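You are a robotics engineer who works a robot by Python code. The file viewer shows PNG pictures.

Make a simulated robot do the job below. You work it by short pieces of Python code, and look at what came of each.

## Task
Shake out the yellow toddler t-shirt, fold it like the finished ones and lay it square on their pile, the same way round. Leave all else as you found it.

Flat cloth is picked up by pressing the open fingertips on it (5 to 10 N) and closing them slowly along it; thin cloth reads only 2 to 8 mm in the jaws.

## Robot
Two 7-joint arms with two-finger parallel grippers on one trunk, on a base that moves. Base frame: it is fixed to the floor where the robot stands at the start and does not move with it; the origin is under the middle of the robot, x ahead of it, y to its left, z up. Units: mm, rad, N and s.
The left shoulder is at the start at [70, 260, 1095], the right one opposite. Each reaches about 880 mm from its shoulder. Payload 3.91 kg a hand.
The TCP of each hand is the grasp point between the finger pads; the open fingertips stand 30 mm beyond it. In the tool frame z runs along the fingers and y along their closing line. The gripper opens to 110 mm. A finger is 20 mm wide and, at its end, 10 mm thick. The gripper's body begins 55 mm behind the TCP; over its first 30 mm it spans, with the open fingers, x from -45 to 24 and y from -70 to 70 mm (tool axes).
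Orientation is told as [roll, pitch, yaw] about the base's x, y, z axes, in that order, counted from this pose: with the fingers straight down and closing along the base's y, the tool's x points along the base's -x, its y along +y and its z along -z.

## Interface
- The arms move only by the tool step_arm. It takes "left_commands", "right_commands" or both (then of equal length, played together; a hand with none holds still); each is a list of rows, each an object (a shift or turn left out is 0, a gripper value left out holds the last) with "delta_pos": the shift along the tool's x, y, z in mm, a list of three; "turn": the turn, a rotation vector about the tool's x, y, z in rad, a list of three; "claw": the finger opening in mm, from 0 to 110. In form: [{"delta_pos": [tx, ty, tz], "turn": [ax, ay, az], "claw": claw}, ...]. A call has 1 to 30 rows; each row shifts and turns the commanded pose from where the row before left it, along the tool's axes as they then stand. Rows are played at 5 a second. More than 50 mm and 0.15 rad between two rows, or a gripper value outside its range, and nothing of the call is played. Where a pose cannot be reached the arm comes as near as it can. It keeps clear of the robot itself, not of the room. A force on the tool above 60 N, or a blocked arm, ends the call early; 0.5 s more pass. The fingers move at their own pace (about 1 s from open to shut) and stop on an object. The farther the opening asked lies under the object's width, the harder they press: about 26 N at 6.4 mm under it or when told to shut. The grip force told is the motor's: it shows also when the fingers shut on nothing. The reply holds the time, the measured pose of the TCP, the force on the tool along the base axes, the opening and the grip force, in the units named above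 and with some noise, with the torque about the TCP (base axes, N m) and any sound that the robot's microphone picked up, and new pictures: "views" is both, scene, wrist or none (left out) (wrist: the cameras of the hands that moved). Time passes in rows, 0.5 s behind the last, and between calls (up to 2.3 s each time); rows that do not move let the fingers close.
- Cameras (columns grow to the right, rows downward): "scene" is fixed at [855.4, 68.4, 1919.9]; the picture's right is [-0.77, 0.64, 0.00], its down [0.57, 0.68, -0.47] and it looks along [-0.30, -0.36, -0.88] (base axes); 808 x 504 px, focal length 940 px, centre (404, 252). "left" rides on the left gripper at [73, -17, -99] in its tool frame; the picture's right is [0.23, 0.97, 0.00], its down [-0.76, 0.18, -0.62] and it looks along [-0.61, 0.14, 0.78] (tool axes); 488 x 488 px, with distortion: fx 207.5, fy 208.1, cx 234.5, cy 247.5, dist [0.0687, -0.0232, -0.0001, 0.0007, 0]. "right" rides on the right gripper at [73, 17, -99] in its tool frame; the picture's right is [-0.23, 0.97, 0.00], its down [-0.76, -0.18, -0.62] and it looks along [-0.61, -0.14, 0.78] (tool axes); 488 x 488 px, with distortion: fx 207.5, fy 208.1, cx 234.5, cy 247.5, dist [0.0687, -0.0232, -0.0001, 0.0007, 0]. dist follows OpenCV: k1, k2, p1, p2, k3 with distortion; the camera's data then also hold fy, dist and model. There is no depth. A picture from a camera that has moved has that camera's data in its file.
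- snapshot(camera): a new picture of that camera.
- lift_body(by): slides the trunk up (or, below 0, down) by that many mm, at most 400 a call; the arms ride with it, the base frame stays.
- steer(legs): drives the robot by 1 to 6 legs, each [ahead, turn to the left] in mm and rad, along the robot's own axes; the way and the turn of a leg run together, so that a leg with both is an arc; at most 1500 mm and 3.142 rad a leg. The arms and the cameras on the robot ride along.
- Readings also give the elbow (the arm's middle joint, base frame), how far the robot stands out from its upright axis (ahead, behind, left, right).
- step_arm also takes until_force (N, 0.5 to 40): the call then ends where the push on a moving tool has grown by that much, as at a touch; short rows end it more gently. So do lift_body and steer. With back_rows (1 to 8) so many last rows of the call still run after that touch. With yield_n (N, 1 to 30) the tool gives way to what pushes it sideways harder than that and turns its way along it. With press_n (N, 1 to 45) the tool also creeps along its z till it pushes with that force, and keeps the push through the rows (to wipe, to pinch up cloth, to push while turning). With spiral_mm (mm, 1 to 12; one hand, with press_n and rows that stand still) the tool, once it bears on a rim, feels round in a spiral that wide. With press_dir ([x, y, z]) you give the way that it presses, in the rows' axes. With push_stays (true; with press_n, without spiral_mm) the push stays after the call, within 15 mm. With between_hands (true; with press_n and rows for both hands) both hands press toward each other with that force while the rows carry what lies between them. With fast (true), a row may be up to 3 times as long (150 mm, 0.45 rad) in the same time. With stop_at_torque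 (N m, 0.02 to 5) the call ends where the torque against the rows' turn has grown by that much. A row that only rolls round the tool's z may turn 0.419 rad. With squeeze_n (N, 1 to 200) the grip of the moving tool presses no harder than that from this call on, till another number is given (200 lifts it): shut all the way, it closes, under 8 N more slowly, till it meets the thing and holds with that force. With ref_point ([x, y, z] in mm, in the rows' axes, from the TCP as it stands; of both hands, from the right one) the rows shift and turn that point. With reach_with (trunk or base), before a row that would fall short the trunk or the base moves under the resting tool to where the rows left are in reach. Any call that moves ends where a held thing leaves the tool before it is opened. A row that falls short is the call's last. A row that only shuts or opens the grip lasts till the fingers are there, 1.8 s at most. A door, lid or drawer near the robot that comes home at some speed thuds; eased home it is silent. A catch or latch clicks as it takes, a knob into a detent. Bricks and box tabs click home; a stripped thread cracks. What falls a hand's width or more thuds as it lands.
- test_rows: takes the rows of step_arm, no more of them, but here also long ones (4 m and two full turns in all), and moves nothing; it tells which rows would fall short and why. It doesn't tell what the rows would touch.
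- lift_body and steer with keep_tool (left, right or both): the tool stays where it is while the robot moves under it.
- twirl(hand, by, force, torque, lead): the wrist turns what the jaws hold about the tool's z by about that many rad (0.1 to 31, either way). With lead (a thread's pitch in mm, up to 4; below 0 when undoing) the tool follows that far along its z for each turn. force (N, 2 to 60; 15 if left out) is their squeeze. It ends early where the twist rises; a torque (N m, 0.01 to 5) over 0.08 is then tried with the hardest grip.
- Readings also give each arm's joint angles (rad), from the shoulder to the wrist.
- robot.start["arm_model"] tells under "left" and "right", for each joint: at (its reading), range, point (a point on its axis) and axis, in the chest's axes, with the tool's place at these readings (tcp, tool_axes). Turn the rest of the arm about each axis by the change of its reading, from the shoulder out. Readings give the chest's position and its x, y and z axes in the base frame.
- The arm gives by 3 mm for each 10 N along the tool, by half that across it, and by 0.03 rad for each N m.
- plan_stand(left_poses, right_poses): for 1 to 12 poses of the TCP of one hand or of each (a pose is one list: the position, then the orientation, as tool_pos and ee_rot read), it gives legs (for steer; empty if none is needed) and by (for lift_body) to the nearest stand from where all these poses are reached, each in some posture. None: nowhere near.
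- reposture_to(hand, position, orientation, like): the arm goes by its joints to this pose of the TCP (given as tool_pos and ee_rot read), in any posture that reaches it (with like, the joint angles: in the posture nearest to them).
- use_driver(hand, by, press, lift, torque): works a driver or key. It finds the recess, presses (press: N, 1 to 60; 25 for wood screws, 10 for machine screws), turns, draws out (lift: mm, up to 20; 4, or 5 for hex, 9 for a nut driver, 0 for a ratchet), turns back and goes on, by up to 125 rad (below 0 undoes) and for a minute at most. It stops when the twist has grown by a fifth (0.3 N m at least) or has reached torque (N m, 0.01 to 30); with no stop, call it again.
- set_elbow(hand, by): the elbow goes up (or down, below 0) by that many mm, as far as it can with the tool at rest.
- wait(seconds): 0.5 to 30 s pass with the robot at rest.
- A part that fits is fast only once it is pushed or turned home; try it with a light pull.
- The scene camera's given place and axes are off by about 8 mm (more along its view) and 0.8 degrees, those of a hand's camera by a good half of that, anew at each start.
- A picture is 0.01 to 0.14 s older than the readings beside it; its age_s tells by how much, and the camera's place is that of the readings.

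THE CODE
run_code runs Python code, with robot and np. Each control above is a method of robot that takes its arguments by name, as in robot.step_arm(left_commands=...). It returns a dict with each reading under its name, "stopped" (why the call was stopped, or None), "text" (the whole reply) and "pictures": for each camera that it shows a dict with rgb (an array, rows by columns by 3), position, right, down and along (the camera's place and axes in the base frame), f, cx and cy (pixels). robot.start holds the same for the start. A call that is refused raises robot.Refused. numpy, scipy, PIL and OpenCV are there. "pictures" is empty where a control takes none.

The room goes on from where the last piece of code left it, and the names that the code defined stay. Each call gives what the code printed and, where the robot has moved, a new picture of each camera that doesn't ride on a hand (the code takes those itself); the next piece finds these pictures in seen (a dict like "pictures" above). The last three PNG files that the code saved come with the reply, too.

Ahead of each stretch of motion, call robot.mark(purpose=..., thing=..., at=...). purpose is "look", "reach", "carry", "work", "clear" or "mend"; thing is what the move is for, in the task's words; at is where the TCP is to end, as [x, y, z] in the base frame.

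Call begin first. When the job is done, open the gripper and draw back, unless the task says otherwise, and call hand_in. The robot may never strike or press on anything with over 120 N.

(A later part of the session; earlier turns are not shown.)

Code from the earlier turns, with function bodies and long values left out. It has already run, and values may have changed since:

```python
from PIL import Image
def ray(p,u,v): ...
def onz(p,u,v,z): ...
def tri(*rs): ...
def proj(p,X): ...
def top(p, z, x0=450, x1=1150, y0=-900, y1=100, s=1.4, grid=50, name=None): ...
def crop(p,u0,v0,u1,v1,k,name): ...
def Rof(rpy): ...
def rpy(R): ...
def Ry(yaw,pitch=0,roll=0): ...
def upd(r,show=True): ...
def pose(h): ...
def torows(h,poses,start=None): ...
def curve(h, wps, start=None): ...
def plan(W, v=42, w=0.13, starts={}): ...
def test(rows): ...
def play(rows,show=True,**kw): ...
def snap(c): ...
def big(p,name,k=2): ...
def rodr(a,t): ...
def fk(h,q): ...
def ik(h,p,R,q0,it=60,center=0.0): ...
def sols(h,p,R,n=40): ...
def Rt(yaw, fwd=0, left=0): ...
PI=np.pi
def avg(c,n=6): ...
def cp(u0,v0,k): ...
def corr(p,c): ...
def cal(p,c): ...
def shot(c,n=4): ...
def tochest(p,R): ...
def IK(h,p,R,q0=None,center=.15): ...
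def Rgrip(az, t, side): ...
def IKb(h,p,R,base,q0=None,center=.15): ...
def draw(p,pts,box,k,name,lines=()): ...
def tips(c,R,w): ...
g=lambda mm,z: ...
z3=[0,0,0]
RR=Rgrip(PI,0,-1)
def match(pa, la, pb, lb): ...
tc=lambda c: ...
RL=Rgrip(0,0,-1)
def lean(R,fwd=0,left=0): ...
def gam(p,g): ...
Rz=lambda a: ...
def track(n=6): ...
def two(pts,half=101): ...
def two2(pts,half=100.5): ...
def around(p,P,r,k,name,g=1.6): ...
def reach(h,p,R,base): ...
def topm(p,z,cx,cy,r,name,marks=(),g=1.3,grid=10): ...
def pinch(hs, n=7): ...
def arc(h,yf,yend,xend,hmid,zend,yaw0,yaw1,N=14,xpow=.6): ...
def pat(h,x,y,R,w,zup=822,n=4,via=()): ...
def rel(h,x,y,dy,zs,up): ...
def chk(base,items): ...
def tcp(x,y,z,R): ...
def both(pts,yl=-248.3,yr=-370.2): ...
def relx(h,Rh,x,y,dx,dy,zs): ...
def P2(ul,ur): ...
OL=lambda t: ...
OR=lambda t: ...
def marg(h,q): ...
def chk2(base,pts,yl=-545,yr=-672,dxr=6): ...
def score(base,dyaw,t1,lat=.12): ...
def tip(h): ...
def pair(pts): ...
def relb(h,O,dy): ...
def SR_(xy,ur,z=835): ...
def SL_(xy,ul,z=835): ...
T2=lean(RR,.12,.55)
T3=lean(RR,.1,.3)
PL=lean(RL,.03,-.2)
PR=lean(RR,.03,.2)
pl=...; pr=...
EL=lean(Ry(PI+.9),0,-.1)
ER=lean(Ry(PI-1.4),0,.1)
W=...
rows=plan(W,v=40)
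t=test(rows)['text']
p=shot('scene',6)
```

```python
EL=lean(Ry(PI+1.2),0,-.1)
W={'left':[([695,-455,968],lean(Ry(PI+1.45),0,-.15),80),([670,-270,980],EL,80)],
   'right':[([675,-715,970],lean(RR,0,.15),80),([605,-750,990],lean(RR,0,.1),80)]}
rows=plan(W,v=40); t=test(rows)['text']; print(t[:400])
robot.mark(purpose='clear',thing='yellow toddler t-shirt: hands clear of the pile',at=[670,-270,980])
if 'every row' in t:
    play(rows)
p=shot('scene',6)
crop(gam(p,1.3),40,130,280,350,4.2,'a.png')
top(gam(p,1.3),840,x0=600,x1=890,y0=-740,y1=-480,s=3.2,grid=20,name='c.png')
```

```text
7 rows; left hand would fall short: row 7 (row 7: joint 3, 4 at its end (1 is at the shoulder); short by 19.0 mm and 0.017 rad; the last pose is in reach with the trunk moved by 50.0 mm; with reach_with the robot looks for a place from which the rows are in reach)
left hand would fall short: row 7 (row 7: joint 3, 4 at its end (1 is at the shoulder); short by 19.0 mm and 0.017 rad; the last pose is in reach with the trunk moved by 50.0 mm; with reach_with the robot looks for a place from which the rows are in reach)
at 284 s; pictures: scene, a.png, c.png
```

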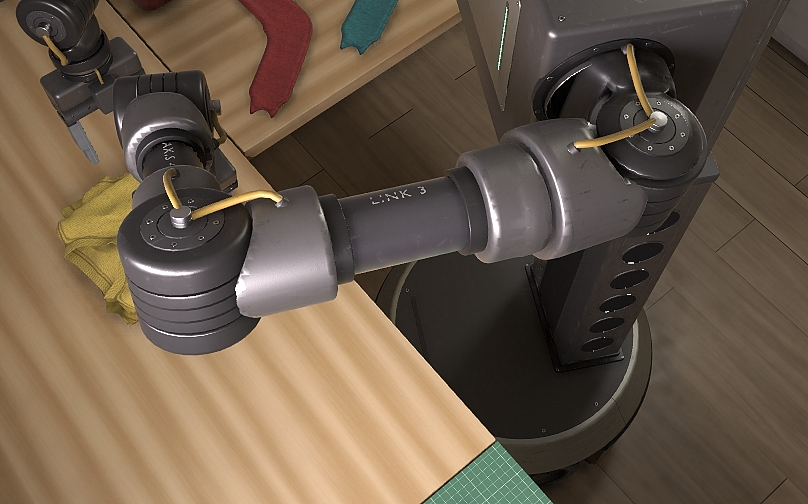

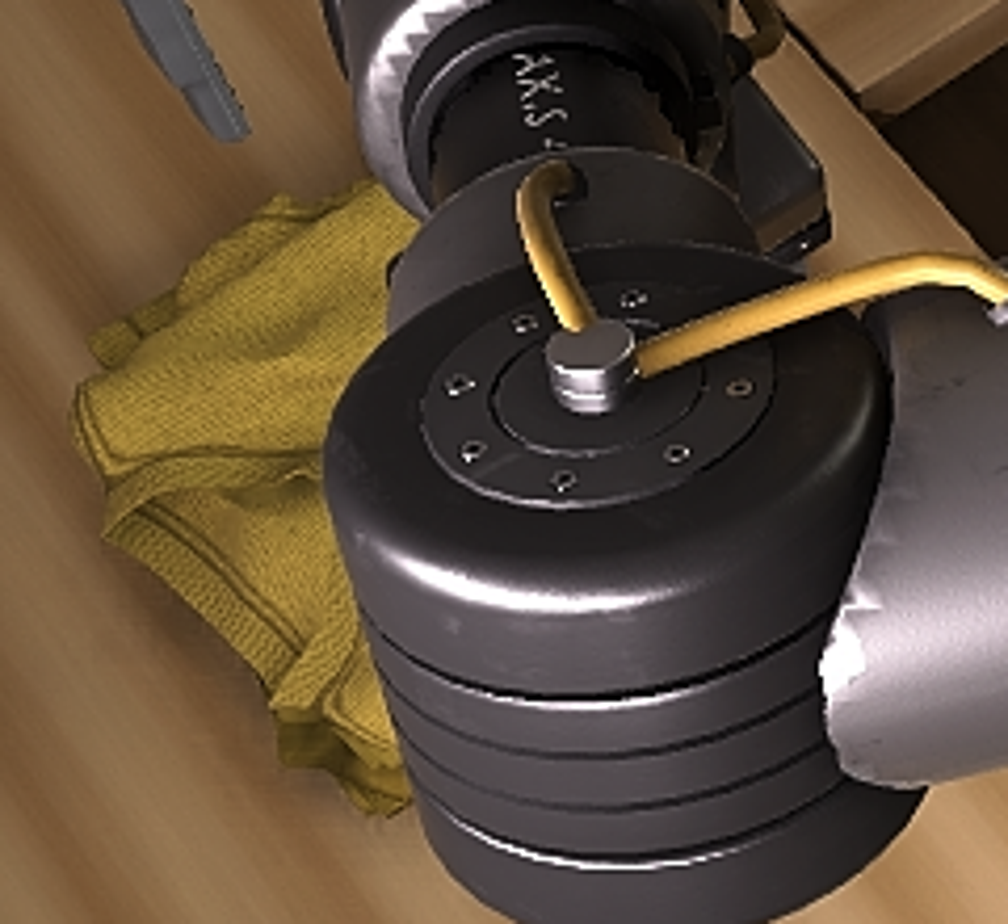

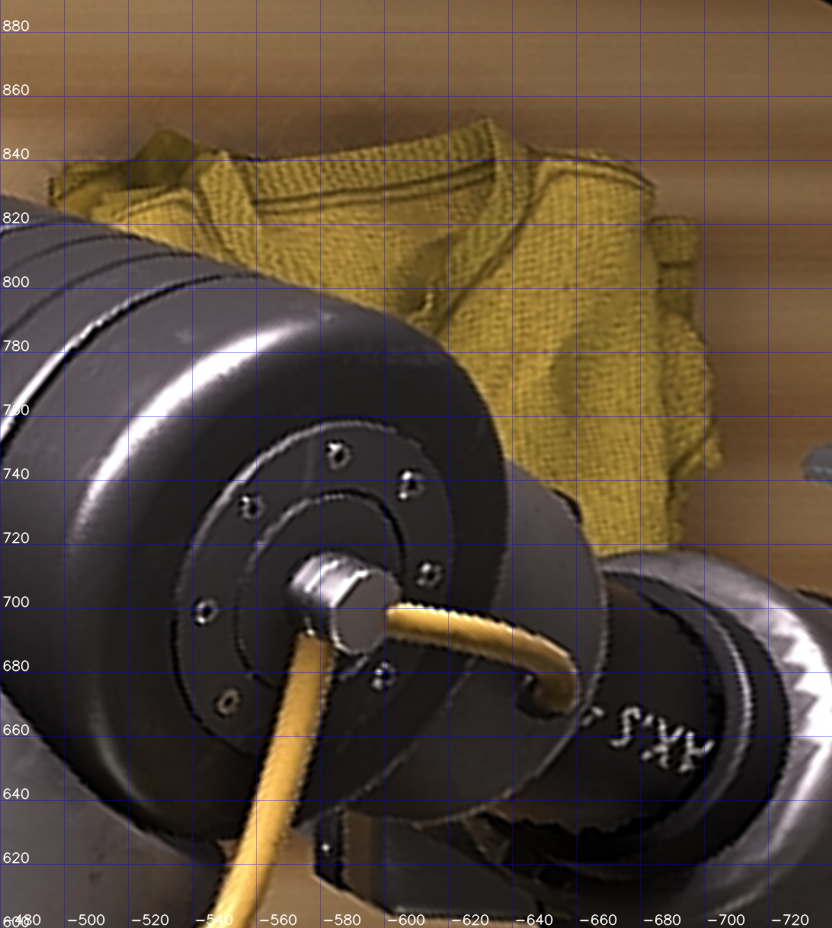

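```python
for end in ([715,-270,950],[740,-270,950],[740,-300,945]):
    W={'left':[([705,-455,952],lean(Ry(PI+1.45),0,-.15),80),(end,EL,80)],
       'right':[([675,-715,970],lean(RR,0,.15),80),([605,-750,990],lean(RR,0,.1),80)]}
    rows=plan(W,v=40); t=test(rows)['text']; print(end,t[:60])
    if 'every row' in t:
        robot.mark(purpose='clear',thing='yellow toddler t-shirt: hands clear of the pile',at=end)
        play(rows); break
p=shot('scene',6)
crop(gam(p,1.3),40,130,280,350,4.2,'a.png')
top(gam(p,1.3),840,x0=600,x1=890,y0=-740,y1=-480,s=3.2,grid=20,name='c.png')
```

```text
7 rows; every row is in reach
[715, -270, 950] every row is in reach
t 286.6 stopped: None
  left [714.1, -269.6, 950.7] [0.037, -0.089, -1.937] F [0.0, 0.1, 0.4] w 80.2 g 0.0
  right [605.8, -749.5, 989.1] [0.0, -0.105, 1.571] F [-0.4, 0.1, 0.1] w 79.9 g 0.0
  > left joints allow a turn about the tool's z of: [4.538, -1.396]
  > right joints allow a turn about the tool's z of: [2.094, -4.014]
at 287 s; pictures: scene, a.png, c.png
```

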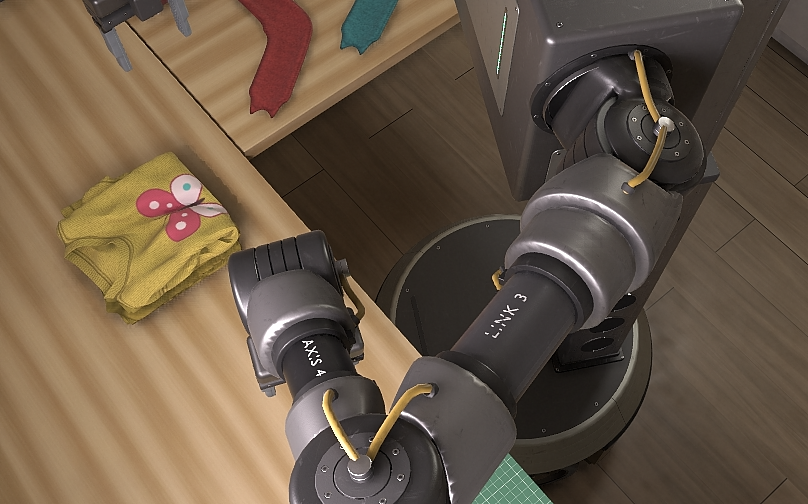

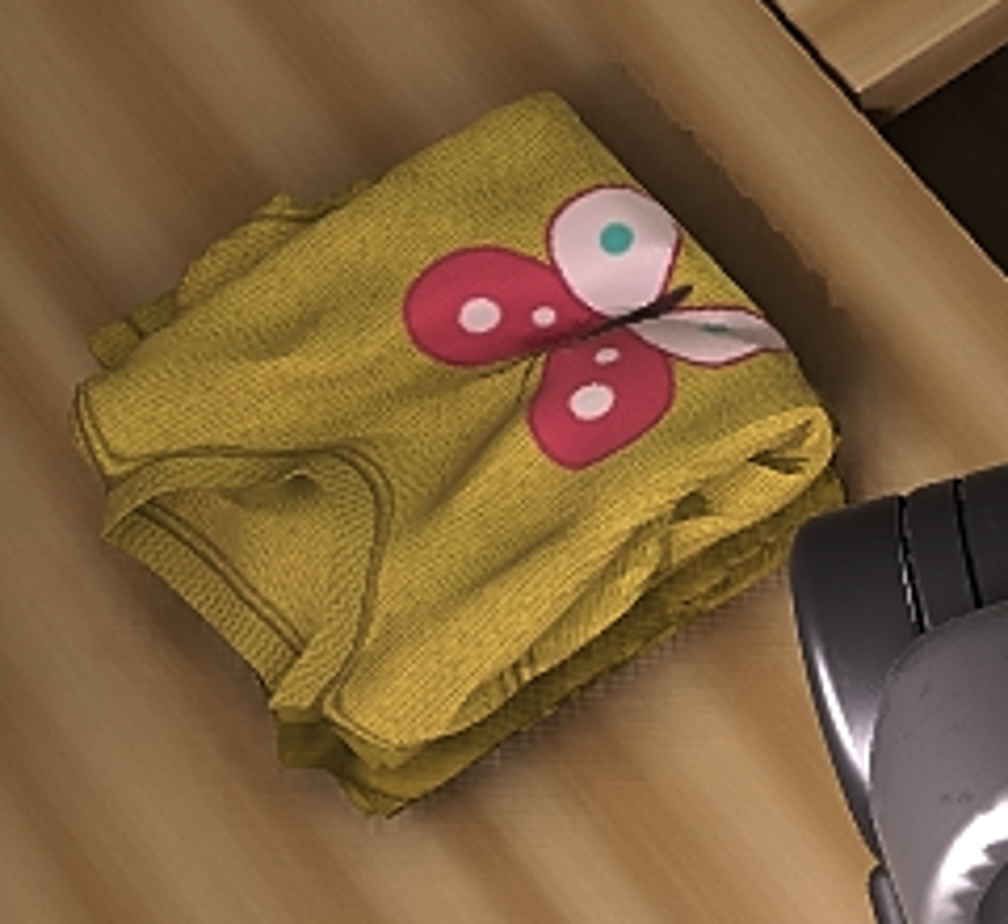

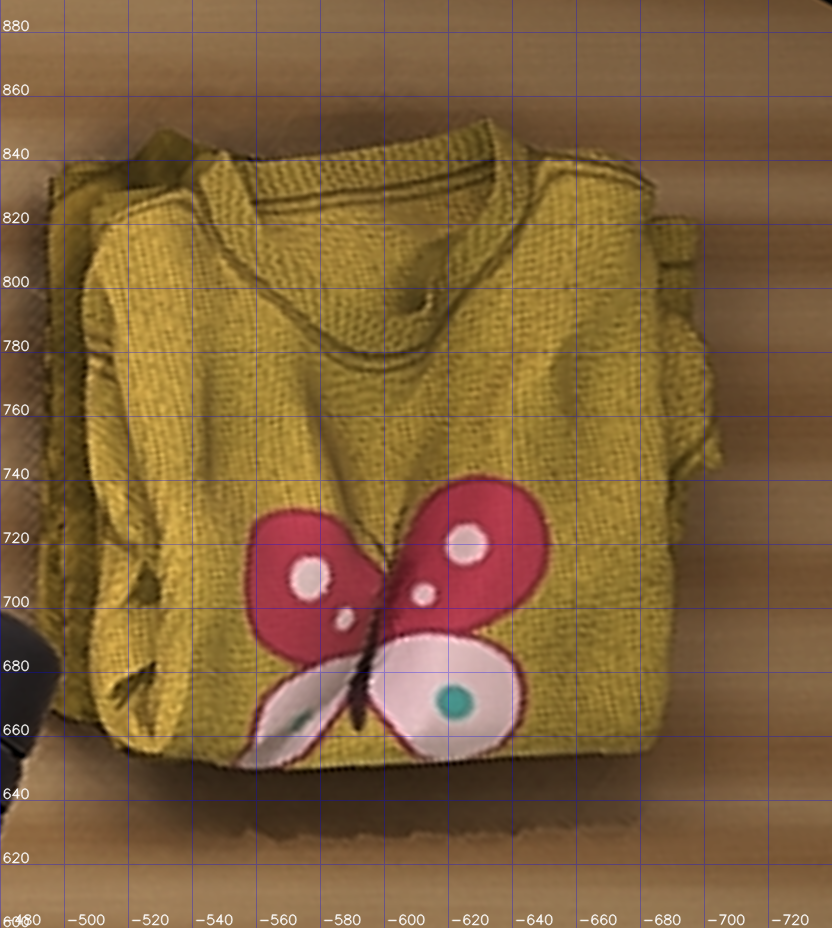

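```python
s0=robot.start['pictures']['scene']['rgb'] if 'scene' in robot.start['pictures'] else None
both_=np.concatenate([s0,p['rgb']],0); Image.fromarray(both_).save('a.png')
pl=shot('left',3); pr=shot('right',3); big(pl,'b.png'); big(pr,'c.png')
for b_ in((675,-48),(743,-62),(813,-46)): print(np.round(np.array(proj(pl,np.array([*b_,800.])))*2))
```

```text
[-2000. -2000.]
[-2000. -2000.]
[-2000. -2000.]
at 287 s; pictures: a.png, b.png, c.png
```

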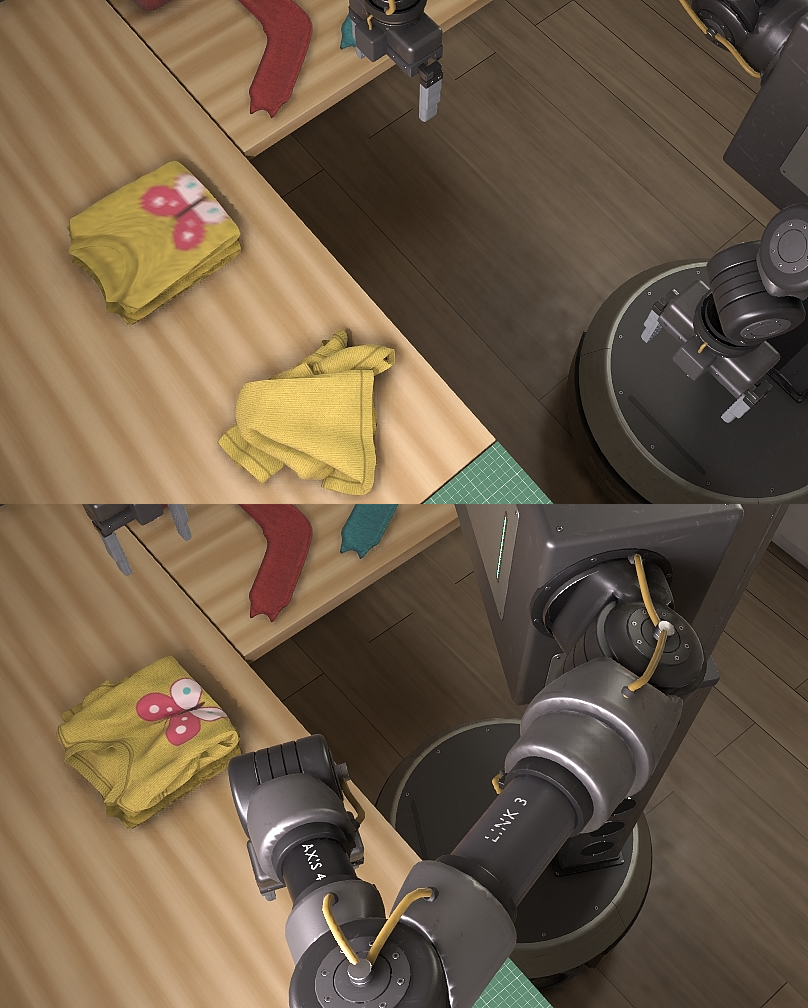

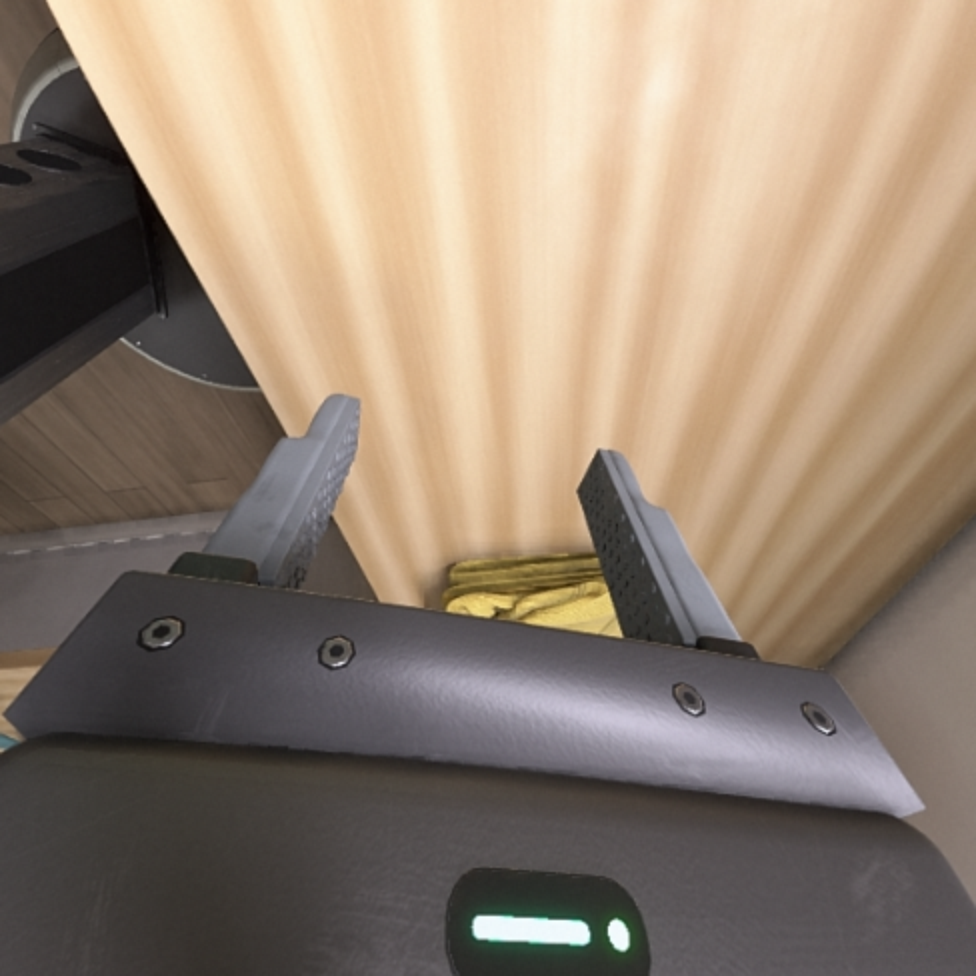

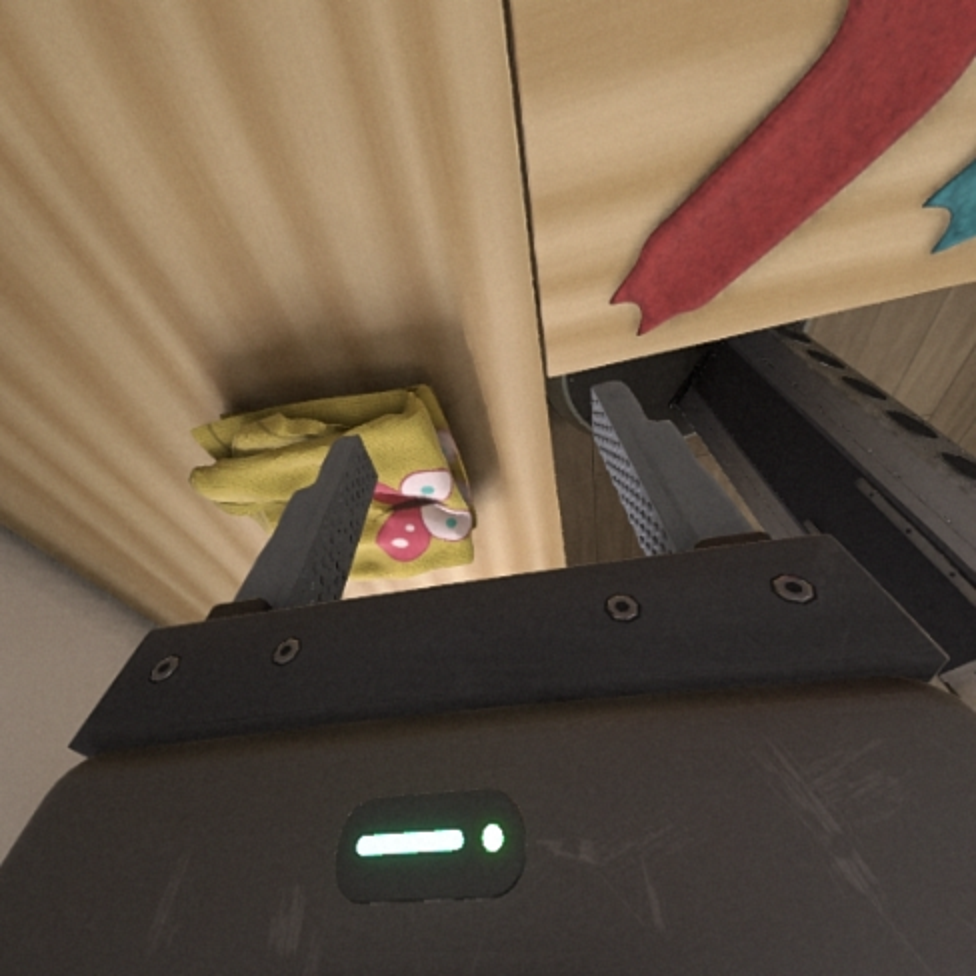

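Request:
hand_in()

```text
Handed in.
```

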